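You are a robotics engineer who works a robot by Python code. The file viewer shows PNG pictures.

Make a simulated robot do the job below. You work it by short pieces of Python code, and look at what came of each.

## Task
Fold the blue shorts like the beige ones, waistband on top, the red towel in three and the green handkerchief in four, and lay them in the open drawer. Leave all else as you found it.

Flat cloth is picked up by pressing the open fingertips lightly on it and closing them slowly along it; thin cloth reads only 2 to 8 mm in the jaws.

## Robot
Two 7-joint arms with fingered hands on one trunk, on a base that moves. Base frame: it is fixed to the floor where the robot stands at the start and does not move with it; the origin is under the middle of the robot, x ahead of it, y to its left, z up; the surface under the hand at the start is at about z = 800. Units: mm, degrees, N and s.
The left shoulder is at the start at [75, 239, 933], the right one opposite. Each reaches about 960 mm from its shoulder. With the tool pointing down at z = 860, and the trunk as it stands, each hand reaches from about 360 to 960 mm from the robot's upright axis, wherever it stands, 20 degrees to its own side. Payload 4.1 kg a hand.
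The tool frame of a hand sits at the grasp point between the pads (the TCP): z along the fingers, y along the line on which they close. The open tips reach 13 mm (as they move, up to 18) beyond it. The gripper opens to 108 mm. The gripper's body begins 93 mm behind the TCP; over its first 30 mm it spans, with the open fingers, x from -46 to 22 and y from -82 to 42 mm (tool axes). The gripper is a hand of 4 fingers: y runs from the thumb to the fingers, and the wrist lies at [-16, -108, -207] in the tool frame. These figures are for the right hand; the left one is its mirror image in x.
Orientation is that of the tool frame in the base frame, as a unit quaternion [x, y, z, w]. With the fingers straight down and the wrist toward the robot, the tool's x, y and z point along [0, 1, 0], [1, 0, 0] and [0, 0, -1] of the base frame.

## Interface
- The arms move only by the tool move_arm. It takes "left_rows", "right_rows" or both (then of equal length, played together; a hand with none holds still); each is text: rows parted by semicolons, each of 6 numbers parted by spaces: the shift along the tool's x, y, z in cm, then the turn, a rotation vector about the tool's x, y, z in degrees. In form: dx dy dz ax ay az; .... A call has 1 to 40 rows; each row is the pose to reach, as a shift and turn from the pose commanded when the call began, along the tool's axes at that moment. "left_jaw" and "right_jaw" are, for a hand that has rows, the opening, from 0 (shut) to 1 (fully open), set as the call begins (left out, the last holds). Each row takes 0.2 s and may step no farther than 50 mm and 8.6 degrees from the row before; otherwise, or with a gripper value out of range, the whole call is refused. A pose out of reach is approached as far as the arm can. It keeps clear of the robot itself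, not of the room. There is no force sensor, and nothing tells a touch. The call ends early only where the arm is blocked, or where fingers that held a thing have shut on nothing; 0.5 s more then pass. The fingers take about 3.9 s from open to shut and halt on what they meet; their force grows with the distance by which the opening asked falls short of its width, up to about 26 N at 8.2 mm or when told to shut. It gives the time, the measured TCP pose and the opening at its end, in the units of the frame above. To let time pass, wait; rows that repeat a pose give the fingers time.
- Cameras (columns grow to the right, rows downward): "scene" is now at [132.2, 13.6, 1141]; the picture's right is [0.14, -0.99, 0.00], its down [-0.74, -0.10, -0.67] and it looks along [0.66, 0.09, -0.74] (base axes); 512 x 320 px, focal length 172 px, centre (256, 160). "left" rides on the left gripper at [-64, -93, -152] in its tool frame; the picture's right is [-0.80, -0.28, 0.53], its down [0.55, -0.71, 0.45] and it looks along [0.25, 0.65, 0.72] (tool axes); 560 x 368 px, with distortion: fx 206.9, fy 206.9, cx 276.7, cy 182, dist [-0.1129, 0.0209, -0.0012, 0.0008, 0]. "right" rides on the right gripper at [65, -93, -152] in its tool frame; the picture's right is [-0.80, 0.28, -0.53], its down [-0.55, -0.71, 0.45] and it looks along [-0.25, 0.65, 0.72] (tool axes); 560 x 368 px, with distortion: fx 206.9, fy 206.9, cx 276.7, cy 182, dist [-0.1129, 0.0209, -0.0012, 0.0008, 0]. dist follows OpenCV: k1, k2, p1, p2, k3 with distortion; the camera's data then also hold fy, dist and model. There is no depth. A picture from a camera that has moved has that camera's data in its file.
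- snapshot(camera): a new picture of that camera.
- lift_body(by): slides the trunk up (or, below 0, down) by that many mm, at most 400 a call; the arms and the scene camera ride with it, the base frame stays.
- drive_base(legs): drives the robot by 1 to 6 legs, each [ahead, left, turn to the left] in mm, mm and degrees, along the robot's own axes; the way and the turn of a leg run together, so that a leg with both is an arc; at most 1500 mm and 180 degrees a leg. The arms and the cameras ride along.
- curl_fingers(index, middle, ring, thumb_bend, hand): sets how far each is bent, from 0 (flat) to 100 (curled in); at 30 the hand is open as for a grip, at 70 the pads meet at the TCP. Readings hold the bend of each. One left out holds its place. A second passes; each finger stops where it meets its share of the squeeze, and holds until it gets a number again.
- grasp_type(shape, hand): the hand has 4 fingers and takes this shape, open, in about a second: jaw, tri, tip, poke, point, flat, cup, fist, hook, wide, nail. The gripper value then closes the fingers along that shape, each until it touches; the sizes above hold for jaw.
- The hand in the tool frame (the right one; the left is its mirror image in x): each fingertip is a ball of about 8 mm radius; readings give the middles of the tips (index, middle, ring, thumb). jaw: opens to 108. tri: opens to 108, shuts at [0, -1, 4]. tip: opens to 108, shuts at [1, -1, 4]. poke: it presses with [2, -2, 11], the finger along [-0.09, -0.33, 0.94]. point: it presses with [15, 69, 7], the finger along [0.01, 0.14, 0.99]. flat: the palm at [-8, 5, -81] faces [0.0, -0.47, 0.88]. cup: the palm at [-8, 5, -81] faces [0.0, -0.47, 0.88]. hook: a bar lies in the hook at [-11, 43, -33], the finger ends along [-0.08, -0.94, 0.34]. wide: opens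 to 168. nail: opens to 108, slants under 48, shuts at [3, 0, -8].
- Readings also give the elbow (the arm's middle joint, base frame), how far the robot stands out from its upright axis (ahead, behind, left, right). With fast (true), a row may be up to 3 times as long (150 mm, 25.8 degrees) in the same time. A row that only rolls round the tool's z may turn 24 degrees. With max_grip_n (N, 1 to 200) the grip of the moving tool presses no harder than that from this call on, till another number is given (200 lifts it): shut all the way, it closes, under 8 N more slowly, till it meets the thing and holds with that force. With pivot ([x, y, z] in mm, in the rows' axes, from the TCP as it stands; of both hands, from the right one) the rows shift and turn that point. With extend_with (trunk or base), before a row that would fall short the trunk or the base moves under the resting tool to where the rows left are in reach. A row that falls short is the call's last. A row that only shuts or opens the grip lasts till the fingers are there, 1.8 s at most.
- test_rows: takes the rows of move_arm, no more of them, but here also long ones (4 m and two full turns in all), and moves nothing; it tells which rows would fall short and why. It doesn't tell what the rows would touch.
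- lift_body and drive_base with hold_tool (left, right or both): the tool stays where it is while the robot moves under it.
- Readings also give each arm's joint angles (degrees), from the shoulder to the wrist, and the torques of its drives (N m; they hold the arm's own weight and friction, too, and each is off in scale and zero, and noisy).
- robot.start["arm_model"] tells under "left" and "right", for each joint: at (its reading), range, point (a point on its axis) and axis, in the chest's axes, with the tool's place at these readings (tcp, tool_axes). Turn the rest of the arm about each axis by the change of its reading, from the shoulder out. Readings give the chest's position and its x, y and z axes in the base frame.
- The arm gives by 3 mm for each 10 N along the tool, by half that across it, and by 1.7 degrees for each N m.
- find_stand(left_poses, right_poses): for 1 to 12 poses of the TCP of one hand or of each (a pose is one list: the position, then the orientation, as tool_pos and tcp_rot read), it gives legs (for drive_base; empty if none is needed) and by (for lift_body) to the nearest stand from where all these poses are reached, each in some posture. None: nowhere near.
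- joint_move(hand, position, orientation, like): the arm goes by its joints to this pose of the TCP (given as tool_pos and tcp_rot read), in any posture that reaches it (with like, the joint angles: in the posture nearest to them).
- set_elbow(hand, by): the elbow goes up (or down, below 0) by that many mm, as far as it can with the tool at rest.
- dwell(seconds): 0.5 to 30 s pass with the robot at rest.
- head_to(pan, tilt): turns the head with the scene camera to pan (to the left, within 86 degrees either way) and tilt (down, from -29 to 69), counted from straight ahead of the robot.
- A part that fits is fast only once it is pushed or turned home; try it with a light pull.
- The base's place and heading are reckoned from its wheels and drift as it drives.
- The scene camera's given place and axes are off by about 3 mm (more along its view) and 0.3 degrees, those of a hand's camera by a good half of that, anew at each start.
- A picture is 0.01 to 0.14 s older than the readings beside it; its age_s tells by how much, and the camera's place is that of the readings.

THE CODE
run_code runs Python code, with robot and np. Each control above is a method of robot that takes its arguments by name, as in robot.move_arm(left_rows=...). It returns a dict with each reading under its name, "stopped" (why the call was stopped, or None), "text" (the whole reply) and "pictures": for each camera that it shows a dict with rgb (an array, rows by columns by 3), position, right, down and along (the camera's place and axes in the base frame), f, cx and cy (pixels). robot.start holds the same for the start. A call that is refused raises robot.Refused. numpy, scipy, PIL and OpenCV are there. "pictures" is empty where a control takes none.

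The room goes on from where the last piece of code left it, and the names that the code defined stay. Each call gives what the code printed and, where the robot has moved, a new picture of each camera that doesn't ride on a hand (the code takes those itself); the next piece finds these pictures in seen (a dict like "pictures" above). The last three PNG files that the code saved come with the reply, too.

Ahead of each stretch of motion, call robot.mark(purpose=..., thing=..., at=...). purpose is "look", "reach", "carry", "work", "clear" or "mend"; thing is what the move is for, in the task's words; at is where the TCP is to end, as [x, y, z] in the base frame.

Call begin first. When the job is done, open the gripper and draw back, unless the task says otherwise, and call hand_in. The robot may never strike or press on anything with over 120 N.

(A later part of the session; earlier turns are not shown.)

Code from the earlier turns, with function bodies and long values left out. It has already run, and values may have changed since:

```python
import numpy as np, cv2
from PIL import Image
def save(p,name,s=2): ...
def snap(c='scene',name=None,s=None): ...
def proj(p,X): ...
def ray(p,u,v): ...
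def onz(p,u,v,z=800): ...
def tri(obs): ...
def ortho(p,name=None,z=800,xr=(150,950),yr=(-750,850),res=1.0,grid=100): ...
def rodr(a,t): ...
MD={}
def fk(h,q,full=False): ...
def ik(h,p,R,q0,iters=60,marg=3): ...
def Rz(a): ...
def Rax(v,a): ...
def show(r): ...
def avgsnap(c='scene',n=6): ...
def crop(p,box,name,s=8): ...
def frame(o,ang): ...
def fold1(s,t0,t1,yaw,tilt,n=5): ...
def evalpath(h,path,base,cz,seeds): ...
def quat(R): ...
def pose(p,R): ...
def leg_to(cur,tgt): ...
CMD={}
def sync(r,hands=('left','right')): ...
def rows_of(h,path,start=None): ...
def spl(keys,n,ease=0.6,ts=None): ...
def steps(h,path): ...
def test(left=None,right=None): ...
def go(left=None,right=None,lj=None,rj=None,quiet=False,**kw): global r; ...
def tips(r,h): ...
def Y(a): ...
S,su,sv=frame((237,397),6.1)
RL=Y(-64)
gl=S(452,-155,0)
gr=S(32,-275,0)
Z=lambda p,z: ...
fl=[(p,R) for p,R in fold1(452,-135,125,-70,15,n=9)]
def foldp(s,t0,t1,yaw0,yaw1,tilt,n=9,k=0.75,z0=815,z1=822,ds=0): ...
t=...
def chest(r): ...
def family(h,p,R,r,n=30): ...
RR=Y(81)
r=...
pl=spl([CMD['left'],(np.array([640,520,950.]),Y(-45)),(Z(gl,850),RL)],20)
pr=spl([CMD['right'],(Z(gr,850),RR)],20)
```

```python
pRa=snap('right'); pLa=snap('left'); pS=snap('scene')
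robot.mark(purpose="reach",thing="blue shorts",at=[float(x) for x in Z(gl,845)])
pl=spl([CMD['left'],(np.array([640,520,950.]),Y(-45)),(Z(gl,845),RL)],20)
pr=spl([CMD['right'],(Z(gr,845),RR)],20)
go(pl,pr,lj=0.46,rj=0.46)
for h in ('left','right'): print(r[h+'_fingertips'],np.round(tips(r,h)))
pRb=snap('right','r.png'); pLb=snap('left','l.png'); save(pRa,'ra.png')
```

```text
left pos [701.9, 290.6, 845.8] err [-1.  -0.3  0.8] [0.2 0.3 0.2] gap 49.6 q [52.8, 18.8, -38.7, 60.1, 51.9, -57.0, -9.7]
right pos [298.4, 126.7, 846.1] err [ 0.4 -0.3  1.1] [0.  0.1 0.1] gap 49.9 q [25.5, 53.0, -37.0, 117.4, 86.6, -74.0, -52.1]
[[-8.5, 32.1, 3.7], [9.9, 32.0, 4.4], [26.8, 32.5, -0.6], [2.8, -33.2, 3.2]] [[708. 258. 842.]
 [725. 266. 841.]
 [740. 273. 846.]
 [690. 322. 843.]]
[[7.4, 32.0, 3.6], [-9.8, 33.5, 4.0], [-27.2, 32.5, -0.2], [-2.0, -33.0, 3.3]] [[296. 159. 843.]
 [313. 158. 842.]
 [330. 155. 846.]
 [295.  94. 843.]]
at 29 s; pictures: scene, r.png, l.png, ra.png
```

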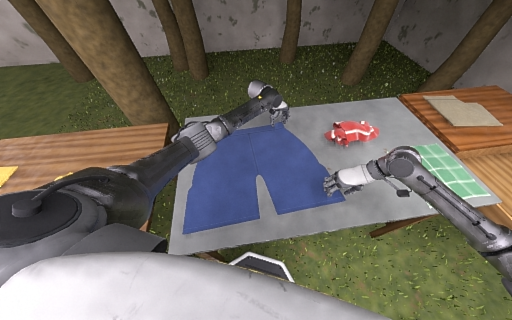

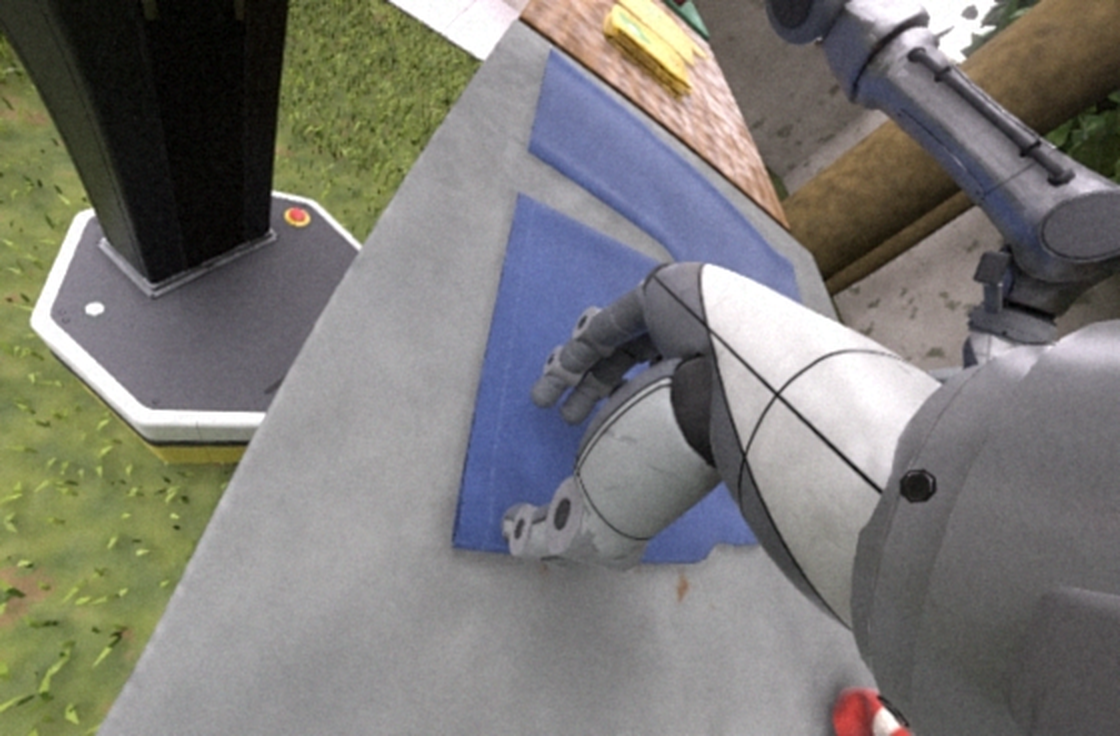

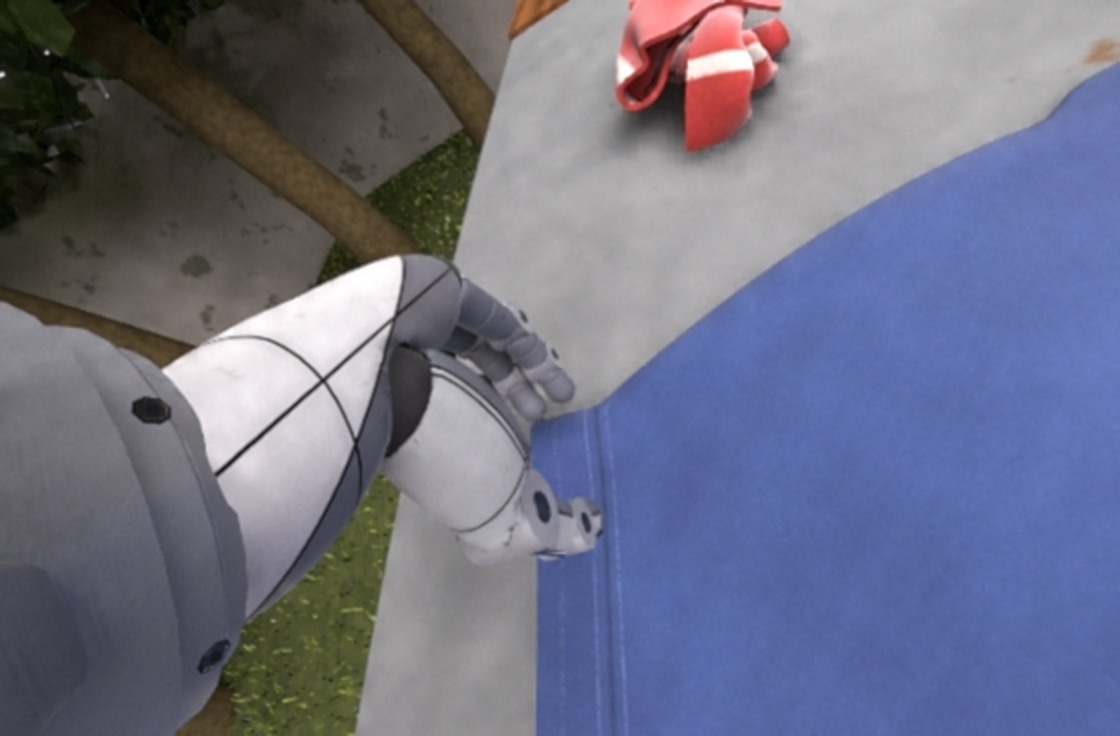

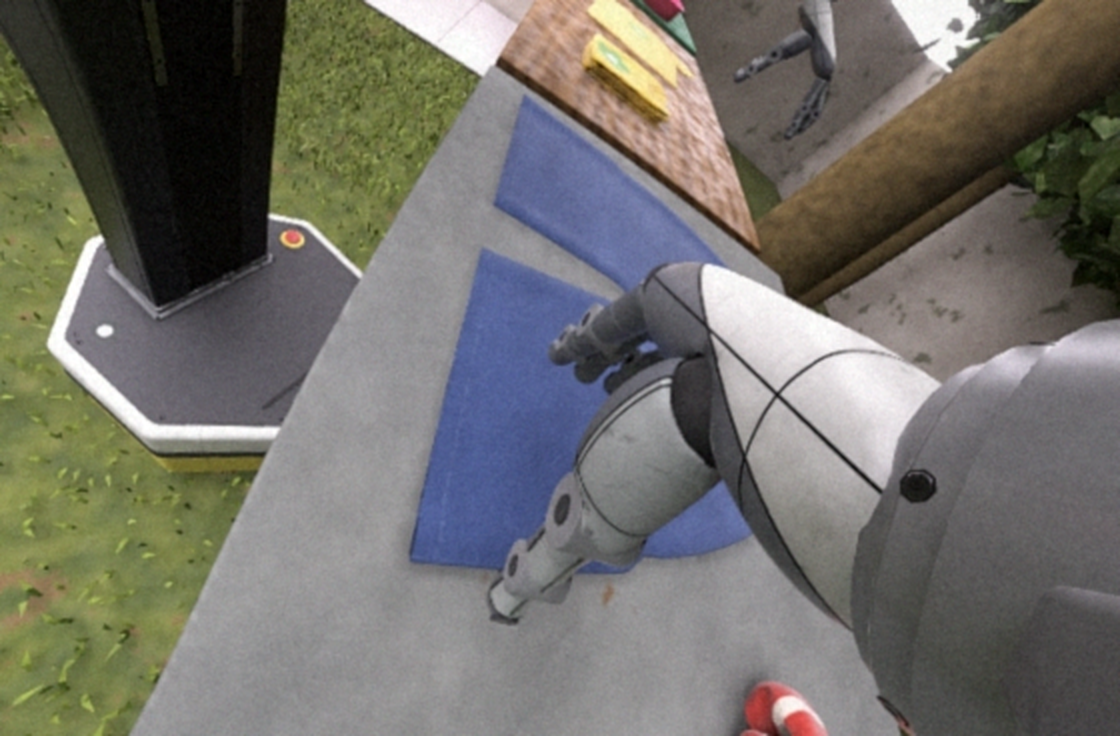

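```python
print('spot',tri([(pRb,683/2-.25,586/2-.25),(pRa,608/2-.25,594/2-.25),(pLb,1102/2-.25,51/2-.25)]))
print('hem corner',tri([(pRb,453/2-.25,547/2-.25),(pRa,410/2-.25,561/2-.25),(pS,1038/3,602/3)]))
print('hem inner',tri([(pRb,519/2-.25,193/2-.25),(pRa,482/2-.25,248/2-.25),(pS,835/3,645/3)]))
print('waist notch',onz(pLb,604/2,402/2,804))
def draw(im,pts,xr,yr,res,col=(255,0,0),rad=8):
    for q in pts: cv2.circle(im,(int((yr[1]-q[1])/res),int((xr[1]-q[0])/res)),int(rad/res),col,1)
a=ortho(pRb,None,z=803,xr=(220,420),yr=(20,260),res=0.4,grid=50); draw(a,tips(r,'right'),(220,420),(20,260),0.4)
b=ortho(pLb,None,z=803,xr=(600,800),yr=(180,420),res=0.4,grid=50); draw(b,tips(r,'left'),(600,800),(180,420),0.4)
Image.fromarray(np.hstack([a,b])).save('o1.png')
```

```text
spot (array([436.45696244,  98.28676989, 795.95842066]), [array([-1.1, -0. ]), array([ 0.5, -0.5]), array([-0.9, -0.6])])
hem corner (array([277.02844515,  81.44194495, 805.47163715]), [array([-4.6, -0.7]), array([-3.3, -0.6]), array([-0.7, -2. ])])
hem inner (array([247.91441083, 360.99359034, 798.4839075 ]), [array([-2.8, -0.9]), array([-1.4, -0.3]), array([-0.4, -2. ])])
waist notch [702.87412547 250.94030226 804.        ]
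at 29 s; pictures: o1.png
```

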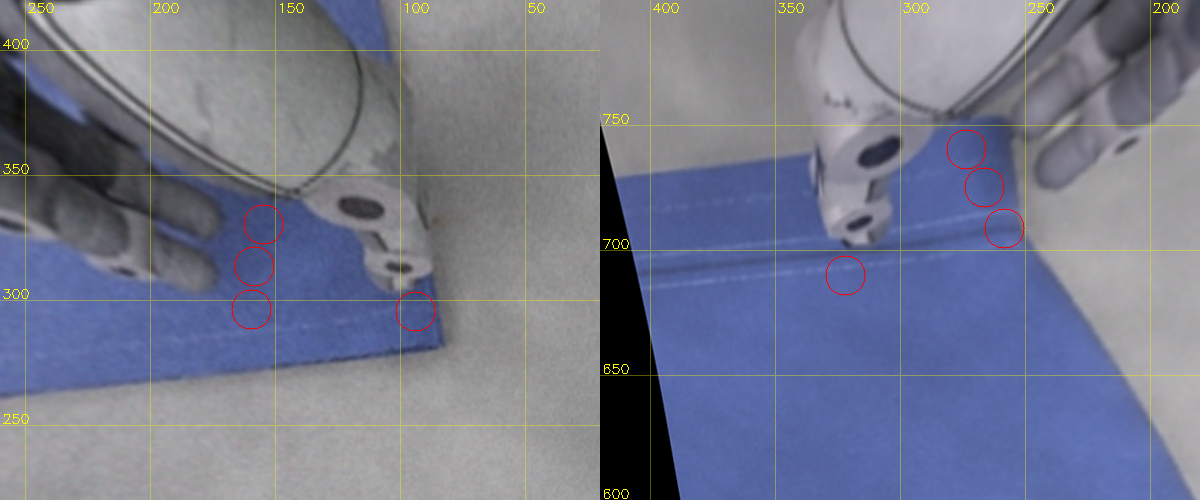

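```python
S,su,sv=frame((244,398),6.0)
gl=gl+np.array([1,3,0]); gr=gr+np.array([7,-1,0])
robot.mark(purpose="reach",thing="blue shorts",at=[float(x) for x in Z(gl,810)])
print(r['left_joint torques'],r['right_joint torques'])
go(spl([CMD['left'],(Z(gl,810),RL)],6,ease=1),spl([CMD['right'],(Z(gr,810),RR)],6,ease=1))
def fing(r):
    for h in ('left','right'): print(h,r[h+'_fingertips'],r[h+'_bend'],np.round(tips(r,h)[:,2]-8,1),r[h+'_joint torques'])
fing(r)
def hands(name='h.png',s=1.5):
    global pl_,pr_
    pl_=snap('left'); pr_=snap('right')
    im=Image.fromarray(np.hstack([pl_['rgb'],pr_['rgb']])); im.resize((int(im.width*s),int(im.height*s)),Image.LANCZOS).save(name)
def tipsview(name='t.png'):
    global pl_,pr_
    pl_=snap('left'); pr_=snap('right')
    im=Image.fromarray(np.hstack([pl_['rgb'][150:330,200:400],pr_['rgb'][150:330,160:360]])); im.resize((im.width*4,im.height*4),Image.BICUBIC).save(name)
tipsview()
```

```text
[31.5, 6.44, 6.61, 10.16, -0.65, 1.21, -0.09] [14.12, 9.02, 5.66, 5.1, 0.28, 0.47, -0.1]
left pos [703.1, 293.7, 813.2] err [-0.8 -0.2  3.2] [-0.2 -0.1 -0.2] gap 49.9 q [52.2, 17.1, -39.1, 54.6, 53.4, -52.7, -14.2]
right pos [304.2, 126.2, 813.9] err [-0.8  0.2  3.9] [ 0.5 -0.  -0.2] gap 50.2 q [24.8, 50.5, -38.7, 112.6, 85.1, -72.4, -55.7]
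left [[-8.5, 32.1, 3.7], [9.4, 33.4, 4.0], [26.8, 32.5, -0.6], [2.7, -31.8, 2.9]] [52.0, 52.0, 51.0, 51.0] [801.6 801.3 805.9 802.2] [26.45, 6.37, 4.47, 7.16, -0.55, -0.09, -0.14]
right [[9.3, 31.9, 3.6], [-10.9, 32.3, 3.4], [-27.2, 32.5, -0.2], [-2.0, -33.0, 3.3]] [52.0, 52.0, 51.0, 51.0] [802.6 802.8 806.3 802.3] [11.89, 8.16, 3.33, 3.8, -0.39, 0.33, -0.15]
at 31 s; pictures: scene, t.png
```

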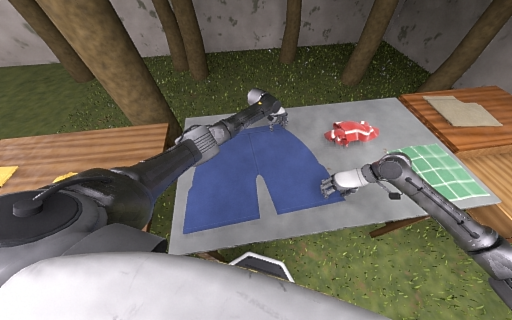

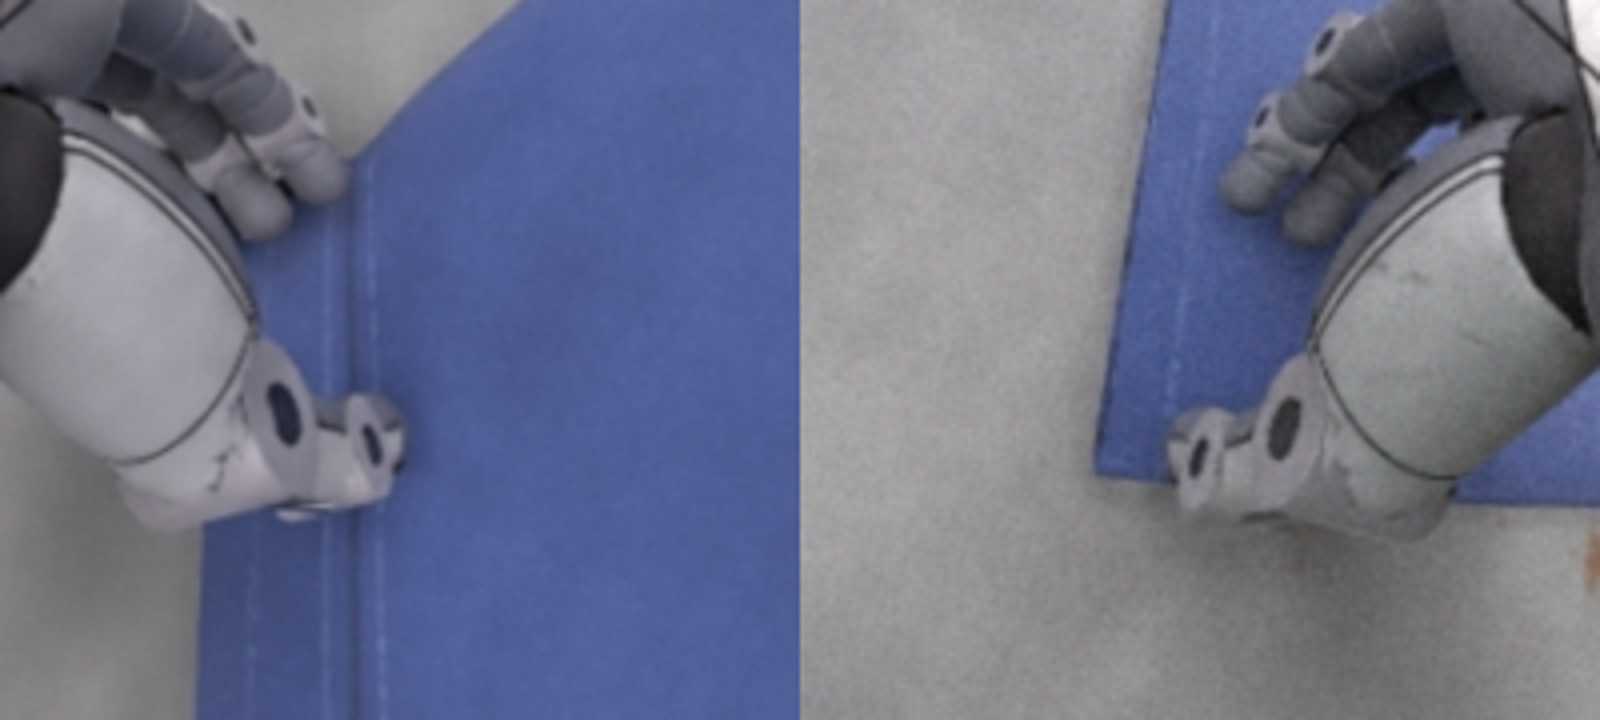

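```python
robot.mark(purpose="work",thing="blue shorts",at=[float(x) for x in Z(gl+14*sv,811)])
pl=spl([CMD['left'],(Z(gl+14*sv,811),RL)],9,ease=0); pr=spl([CMD['right'],(Z(gr+14*sv,811),RR)],9,ease=0)
go(pl+[pl[-1]]*3,pr+[pr[-1]]*3,lj=0,rj=0)
fing(r); tipsview()
```

```text
left pos [700.8, 307.9, 813.3] err [-1.6  0.1  2.3] [ 0.1  0.1 -0.2] gap 1.6 q [50.6, 18.8, -38.7, 57.9, 53.0, -54.0, -13.5]
right pos [304.5, 141.0, 815.1] err [0.9 1.1 4.1] [ 0.3 -0.1 -0.3] gap 0.0 q [24.7, 49.7, -39.6, 114.3, 83.2, -72.0, -53.4]
left [[-7.1, 1.6, 4.3], [10.7, 3.5, 2.4], [27.0, 0.6, 1.4], [0.5, -17.0, 2.6]] [71.0, 71.0, 71.0, 63.0] [801.  802.9 803.9 802.7] [28.73, 7.39, 5.8, 8.14, -0.74, 0.83, -0.17]
right [[9.4, 5.9, 4.6], [-10.3, 8.5, 5.4], [-27.1, 1.0, 0.6], [0.9, -11.1, 3.1]] [69.0, 70.0, 71.0, 69.0] [802.5 801.8 806.5 803.9] [10.31, 9.69, 3.2, 2.86, -0.34, -0.52, -0.13]
at 34 s; pictures: scene, t.png
```

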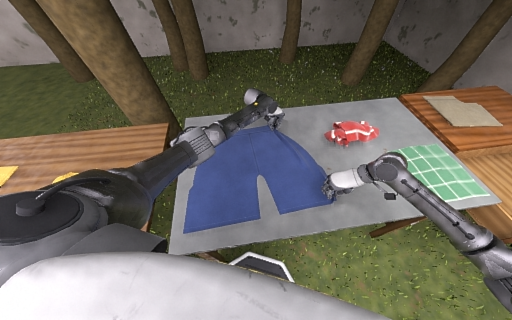

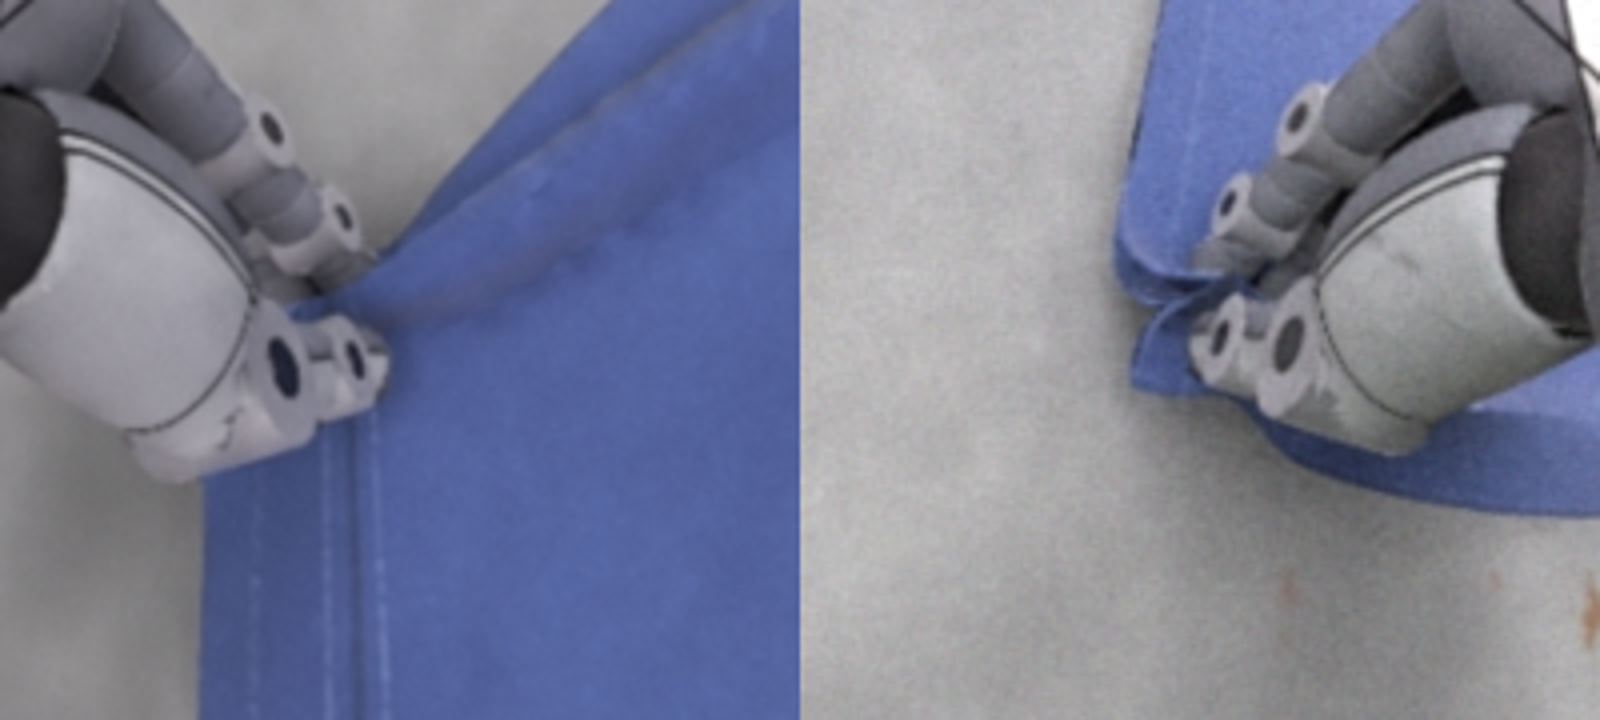

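```python
def st(p): d=np.array(p)-S(0,0,0); return d@su,d@sv
def arc(h,t1,tilt,n,k=0.75,z1=828,s1=None,yaw=0):
    p0,Rr=CMD[h]; s0,t0=st(p0); s1=s0 if s1 is None else s1; out=[]
    for i in range(1,n+1):
        a=i/n; a=0.6*a+0.4*(0.5-0.5*np.cos(np.pi*a))
        t=(t0+t1)/2+(t0-t1)/2*np.cos(np.pi*a); z=p0[2]+(z1-p0[2])*a+k*abs(t1-t0)/2*np.sin(np.pi*a)
        out.append((S(s0+(s1-s0)*a,t,z),Rax(su,-tilt*a)@Rz(yaw*a)@Rr))
    return out
print(st(CMD['left'][0]),st(CMD['right'][0]))
AL=arc('left',116,18,30,yaw=-15); AR=arc('right',236,18,30,yaw=8)
_=test(AL,AR)
robot.mark(purpose="work",thing="blue shorts",at=[float(x) for x in AR[-1][0]])
go(AL[:7],AR[:7])
hands()
```

```text
(np.float64(446.511763015846), np.float64(-137.5946609298311)) (np.float64(32.27085963531199), np.float64(-262.93277443418197))
L step [16.3  1. ]
R step [32.   0.8]
every row is in reach
left fingertips at the last pose, as now bent (base frame): [[666.0, 557.0, 826.0], [682.0, 558.0, 825.0], [701.0, 564.0, 828.0], [672.0, 574.0, 821.0]]
right fingertips at the last pose, as now bent (base frame): [[244.0, 640.0, 823.0], [262.0, 642.0, 823.0], [280.0, 636.0, 830.0], [252.0, 626.0, 830.0]]
left pos [699.0, 330.3, 868.6] err [-1.1  0.4  0.6] [ 0.2 -0.1  0.1] gap 0.0 q [48.2, 25.0, -35.1, 70.8, 56.1, -59.3, -13.2]
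right pos [299.5, 182.8, 921.5] err [ 0.5 -0.6  1.4] [ 0.3 -0.  -0.3] gap 0.0 q [32.3, 52.1, -38.1, 129.2, 84.1, -78.5, -35.8]
at 36 s; pictures: scene, h.png
```

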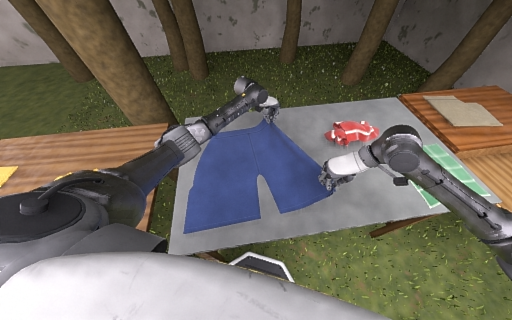

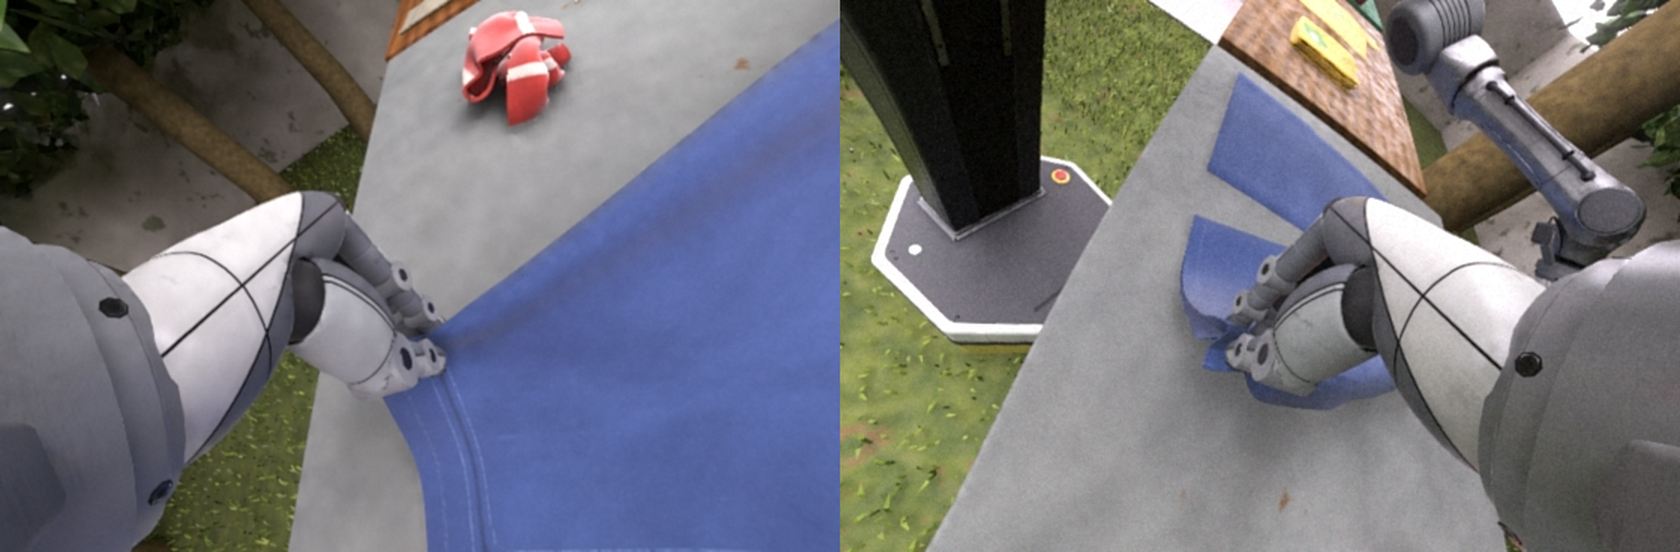

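```python
def bump(A,i0,dz,ic,w):
    return [(p+np.array([0,0,dz*np.exp(-((i-ic)/w)**2)]),R) for i,(p,R) in enumerate(A)][i0:]
AL2=bump(AL,7,6,15,5); AR2=bump(AR,7,30,15,5)
_=test(AL2,AR2)
if _['text'].startswith('every'):
    go(AL2,AR2)
    hands()
    p=avgsnap(n=2); _=ortho(p,'o1.png',xr=(100,850),yr=(250,850),res=0.8,z=805)
```

```text
L step [16.4  1. ]
R step [32.8  0.8]
every row is in reach
left fingertips at the last pose, as now bent (base frame): [[666.0, 557.0, 825.0], [682.0, 556.0, 824.0], [701.0, 564.0, 828.0], [672.0, 574.0, 821.0]]
right fingertips at the last pose, as now bent (base frame): [[243.0, 640.0, 823.0], [262.0, 642.0, 823.0], [280.0, 636.0, 830.0], [252.0, 625.0, 830.0]]
left pos [674.6, 560.2, 829.2] err [-1.3  0.2  1.2] [0.  0.4 0.1] gap 0.0 q [26.9, 42.2, -15.1, 78.2, 90.5, -62.1, -55.9]
right pos [253.7, 637.3, 830.1] err [2.3 1.2 2.1] [ 0.4 -0.1 -0.4] gap 0.0 q [69.7, -6.1, -96.4, 105.1, 52.5, -65.4, 21.1]
at 43 s; pictures: scene, h.png, o1.png
```

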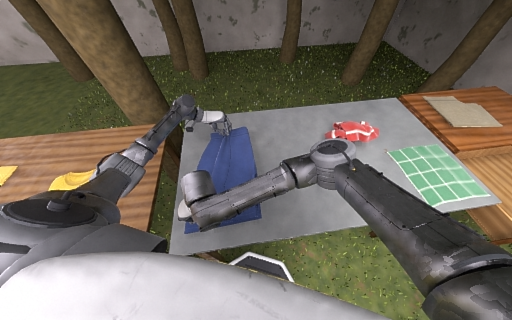

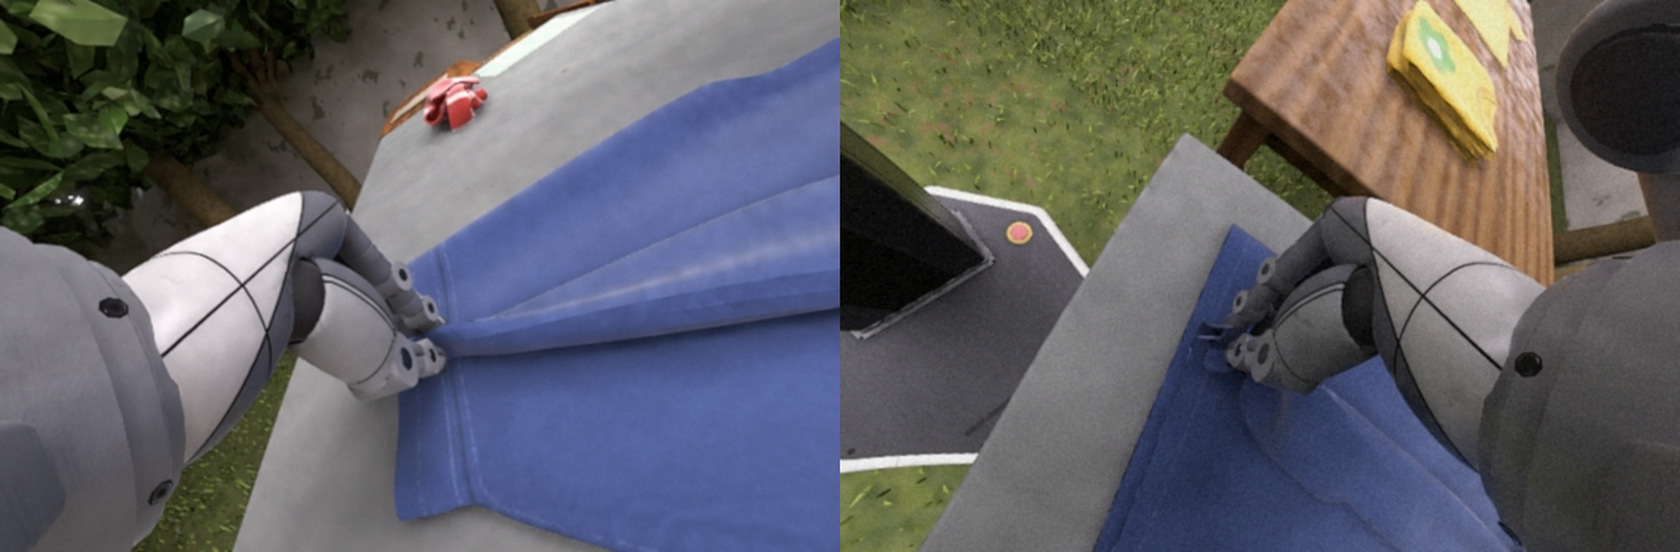

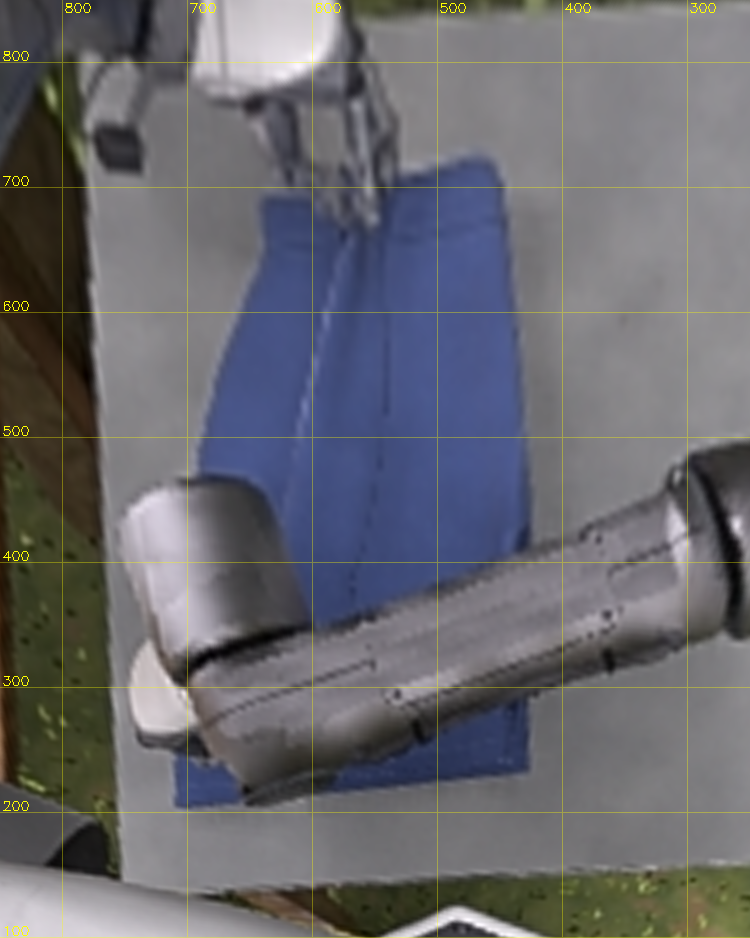

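```python
a=ortho(pl_,None,z=812,xr=(150,760),yr=(380,760),res=0.7,grid=50); b=ortho(pr_,None,z=812,xr=(150,760),yr=(380,760),res=0.7,grid=50)
Image.fromarray(np.hstack([a,b])).save('o1.png')
tipsview(); fing(r)
```

```text
left [[-8.8, 0.6, 3.8], [7.1, 4.3, 6.0], [26.5, 1.1, 1.4], [0.4, -16.7, 3.4]] [71.0, 70.0, 71.0, 65.0] [818.1 816.6 819.3 812.8] [23.23, 15.92, 8.62, 10.01, 0.18, 0.71, -0.08]
right [[9.8, 6.1, 5.7], [-9.2, 8.4, 5.4], [-27.0, -0.5, 0.6], [1.2, -9.2, 2.8]] [69.0, 69.0, 71.0, 69.0] [814.5 814.8 822.7 822.1] [13.79, -2.19, 6.26, 4.19, -0.44, 0.4, -0.07]
at 43 s; pictures: o1.png, t.png
```

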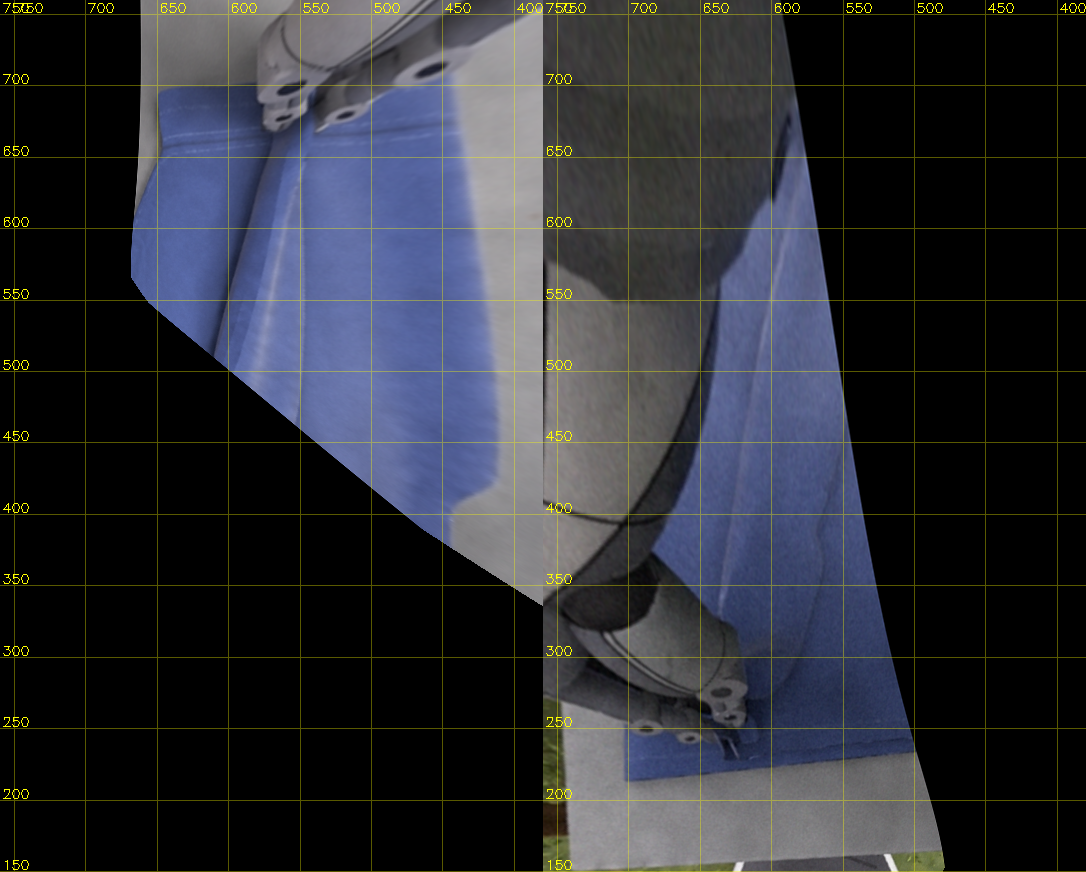

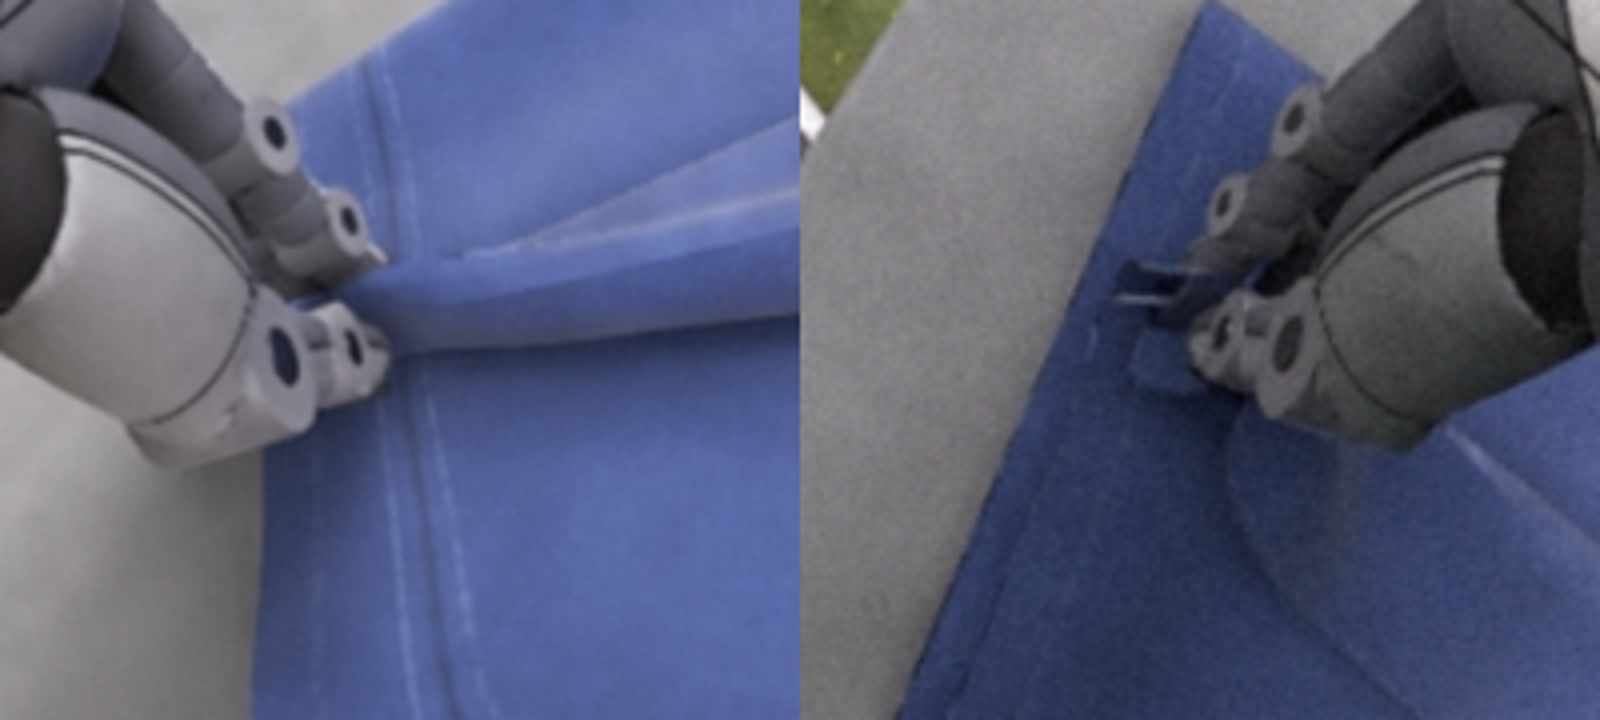

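```python
def rel(h,ds,dt,z,Rn):
    s,t=st(CMD[h][0]); return (S(s+ds,t+dt,z),Rn)
RLu=Y(-79); RRu=Y(89)
robot.mark(purpose="clear",thing="blue shorts",at=[float(x) for x in rel('right',0,30,829,RRu)[0]])
go(spl([CMD['left'],rel('left',0,30,829,RLu)],8,ease=0),spl([CMD['right'],rel('right',-3,30,829,RRu)],8,ease=0),lj=0.4,rj=0.4)
hands(); 
p=avgsnap(n=2); _=ortho(p,'o1.png',xr=(100,850),yr=(250,850),res=0.8,z=805)
```

```text
left pos [672.2, 589.7, 829.9] err [-0.6 -0.2  0.9] [ 0.  -0.2  0.3] gap 44.2 q [30.4, 46.4, -24.1, 83.4, 77.0, -66.9, -41.9]
right pos [247.7, 665.1, 831.1] err [ 2.4 -0.5  2.1] [-0.  -0.1 -0.3] gap 42.6 q [60.7, -0.8, -95.6, 107.4, 43.6, -51.7, 18.2]
at 45 s; pictures: scene, h.png, o1.png
```

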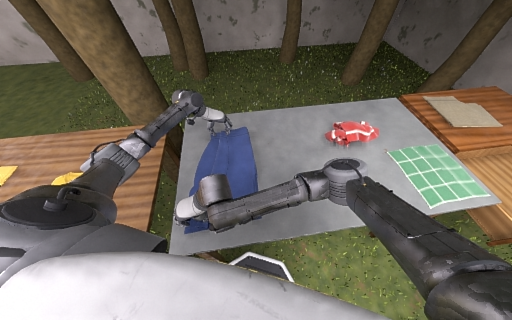

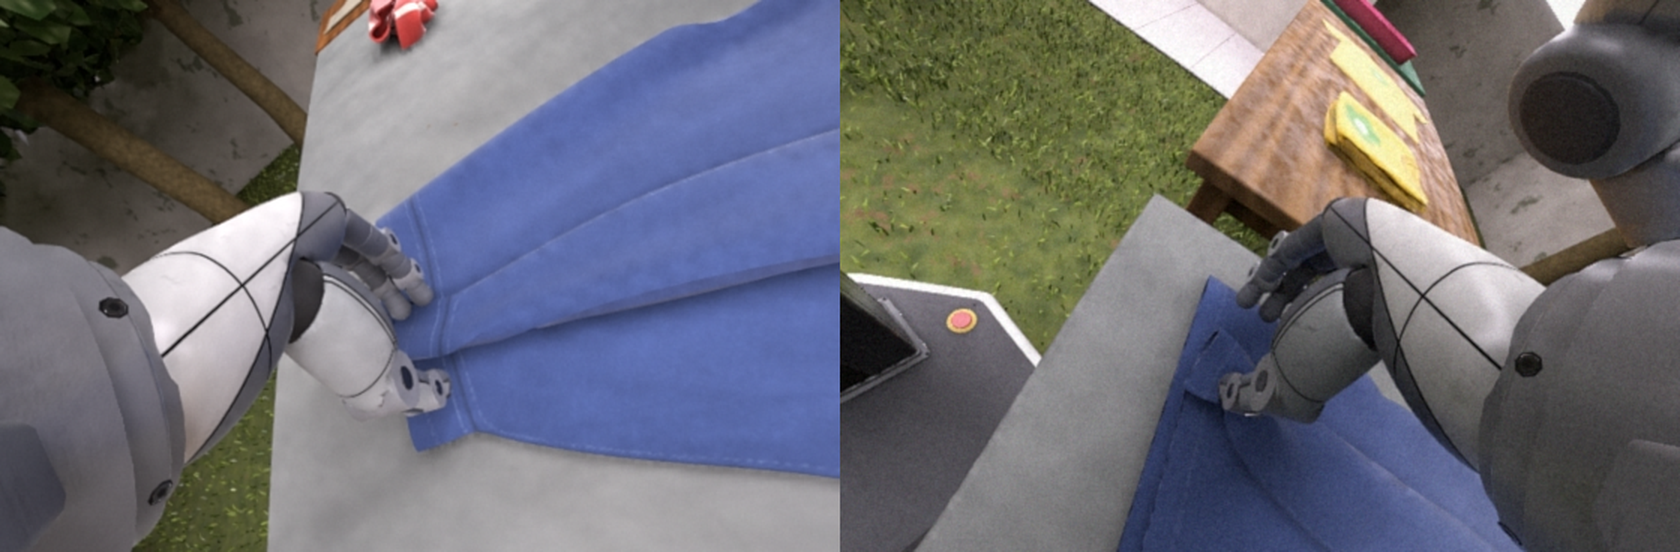

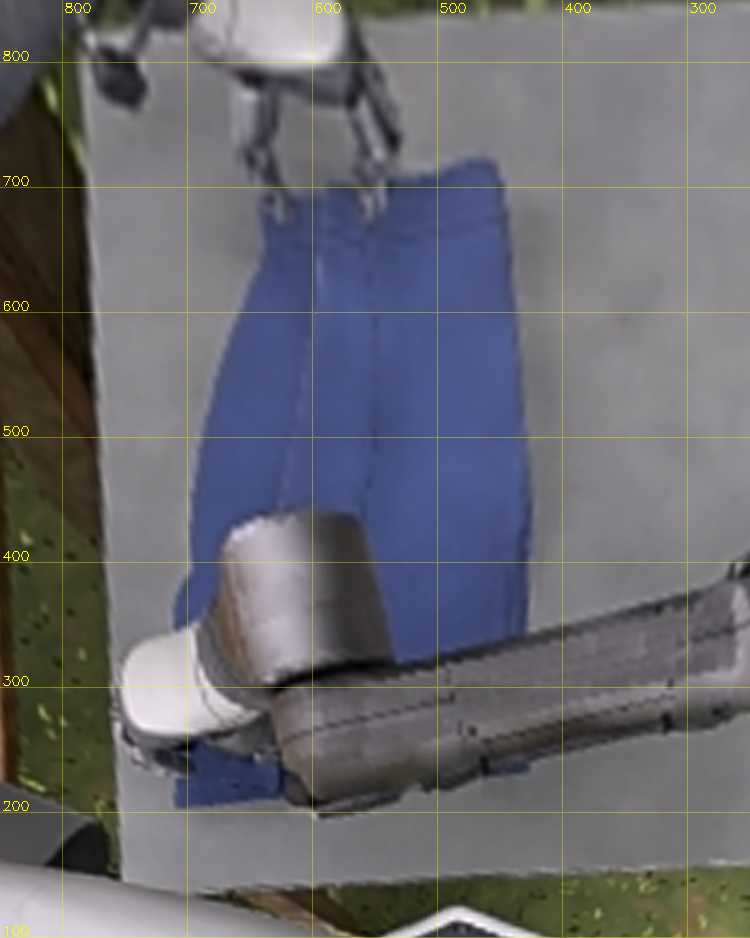

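```python
def ov(p,h,c,z=812,half=110,res=0.35,grid=50):
    xr=(c[0]-half,c[0]+half); yr=(c[1]-half,c[1]+half)
    a=ortho(p,None,z=z,xr=xr,yr=yr,res=res,grid=grid)
    if h: draw(a,tips(r,h),xr,yr,res)
    return a
def enh(a,g=1.0):
    lab=cv2.cvtColor(a,cv2.COLOR_RGB2LAB); lab[...,0]=cv2.createCLAHE(3.0,(4,4)).apply(lab[...,0]); return cv2.cvtColor(lab,cv2.COLOR_LAB2RGB)
pl_=avgsnap('left',5); pr_=avgsnap('right',5)
Image.fromarray(np.hstack([enh(ov(pl_,'left',(630,570))),enh(ov(pr_,'right',(290,630)))])).save('o1.png')
print(np.round(tips(r,'left')),np.round(tips(r,'right')))
```

```text
[[669. 560. 826.]
 [689. 562. 827.]
 [705. 566. 830.]
 [668. 620. 826.]] [[239. 695. 826.]
 [259. 695. 827.]
 [276. 695. 831.]
 [249. 635. 828.]]
at 45 s; pictures: o1.png
```

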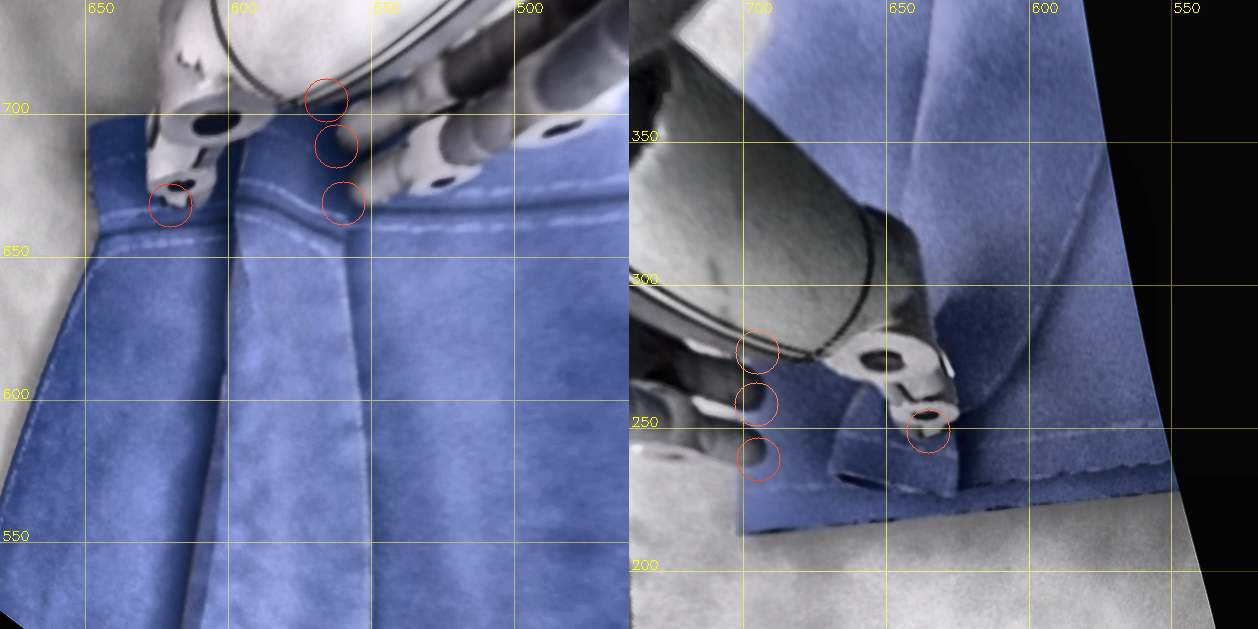

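```python
RLs=Rax(su,5)@RLu; RRs=Rax(su,5)@RRu
robot.mark(purpose="mend",thing="blue shorts",at=[float(x) for x in rel('right',0,45,820,RRs)[0]])
a=spl([CMD['left'],rel('left',-3,4,821.5,RLs)],3,ease=0.5)+spl([rel('left',-3,4,821.5,RLs),rel('left',-3,45,821.5,RLs)],6,ease=0.3)
b=spl([CMD['right'],rel('right',0,0,820,RRs)],3,ease=0.5)+spl([rel('right',0,0,820,RRs),rel('right',0,42,820,RRs)],6,ease=0.3)
go(a,b)
pl_=avgsnap('left',4); pr_=avgsnap('right',4)
Image.fromarray(np.hstack([enh(ov(pl_,'left',(630,600))),enh(ov(pr_,'right',(290,650)))])).save('o1.png')
fing(r); hands()
```

```text
left pos [663.6, 634.1, 823.0] err [-1.5 -0.2  1.5] [-0.3 -0.1  0.1] gap 44.8 q [28.4, 49.7, -24.5, 84.7, 76.4, -68.8, -42.1]
right pos [242.8, 707.3, 821.7] err [ 1.9 -0.1  1.7] [-0.   0.  -0.3] gap 43.5 q [57.1, -4.8, -95.9, 101.7, 41.6, -46.9, 16.5]
left [[-9.2, 28.8, 4.3], [9.9, 28.8, 3.9], [27.3, 29.9, 0.4], [2.0, -30.7, 3.4]] [54.0, 54.0, 54.0, 53.0] [808.3 808.8 812.4 814.1] [21.31, 17.04, 8.42, 6.89, -0.71, 0.12, 0.04]
right [[9.3, 29.5, 4.8], [-10.2, 30.6, 4.0], [-28.1, 30.4, -0.2], [-1.7, -29.8, 3.7]] [54.0, 54.0, 54.0, 53.0] [811.6 812.2 816.2 807.4] [11.93, -5.76, 5.92, 5.73, -0.6, 0.81, -0.03]
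at 48 s; pictures: scene, o1.png, h.png
```

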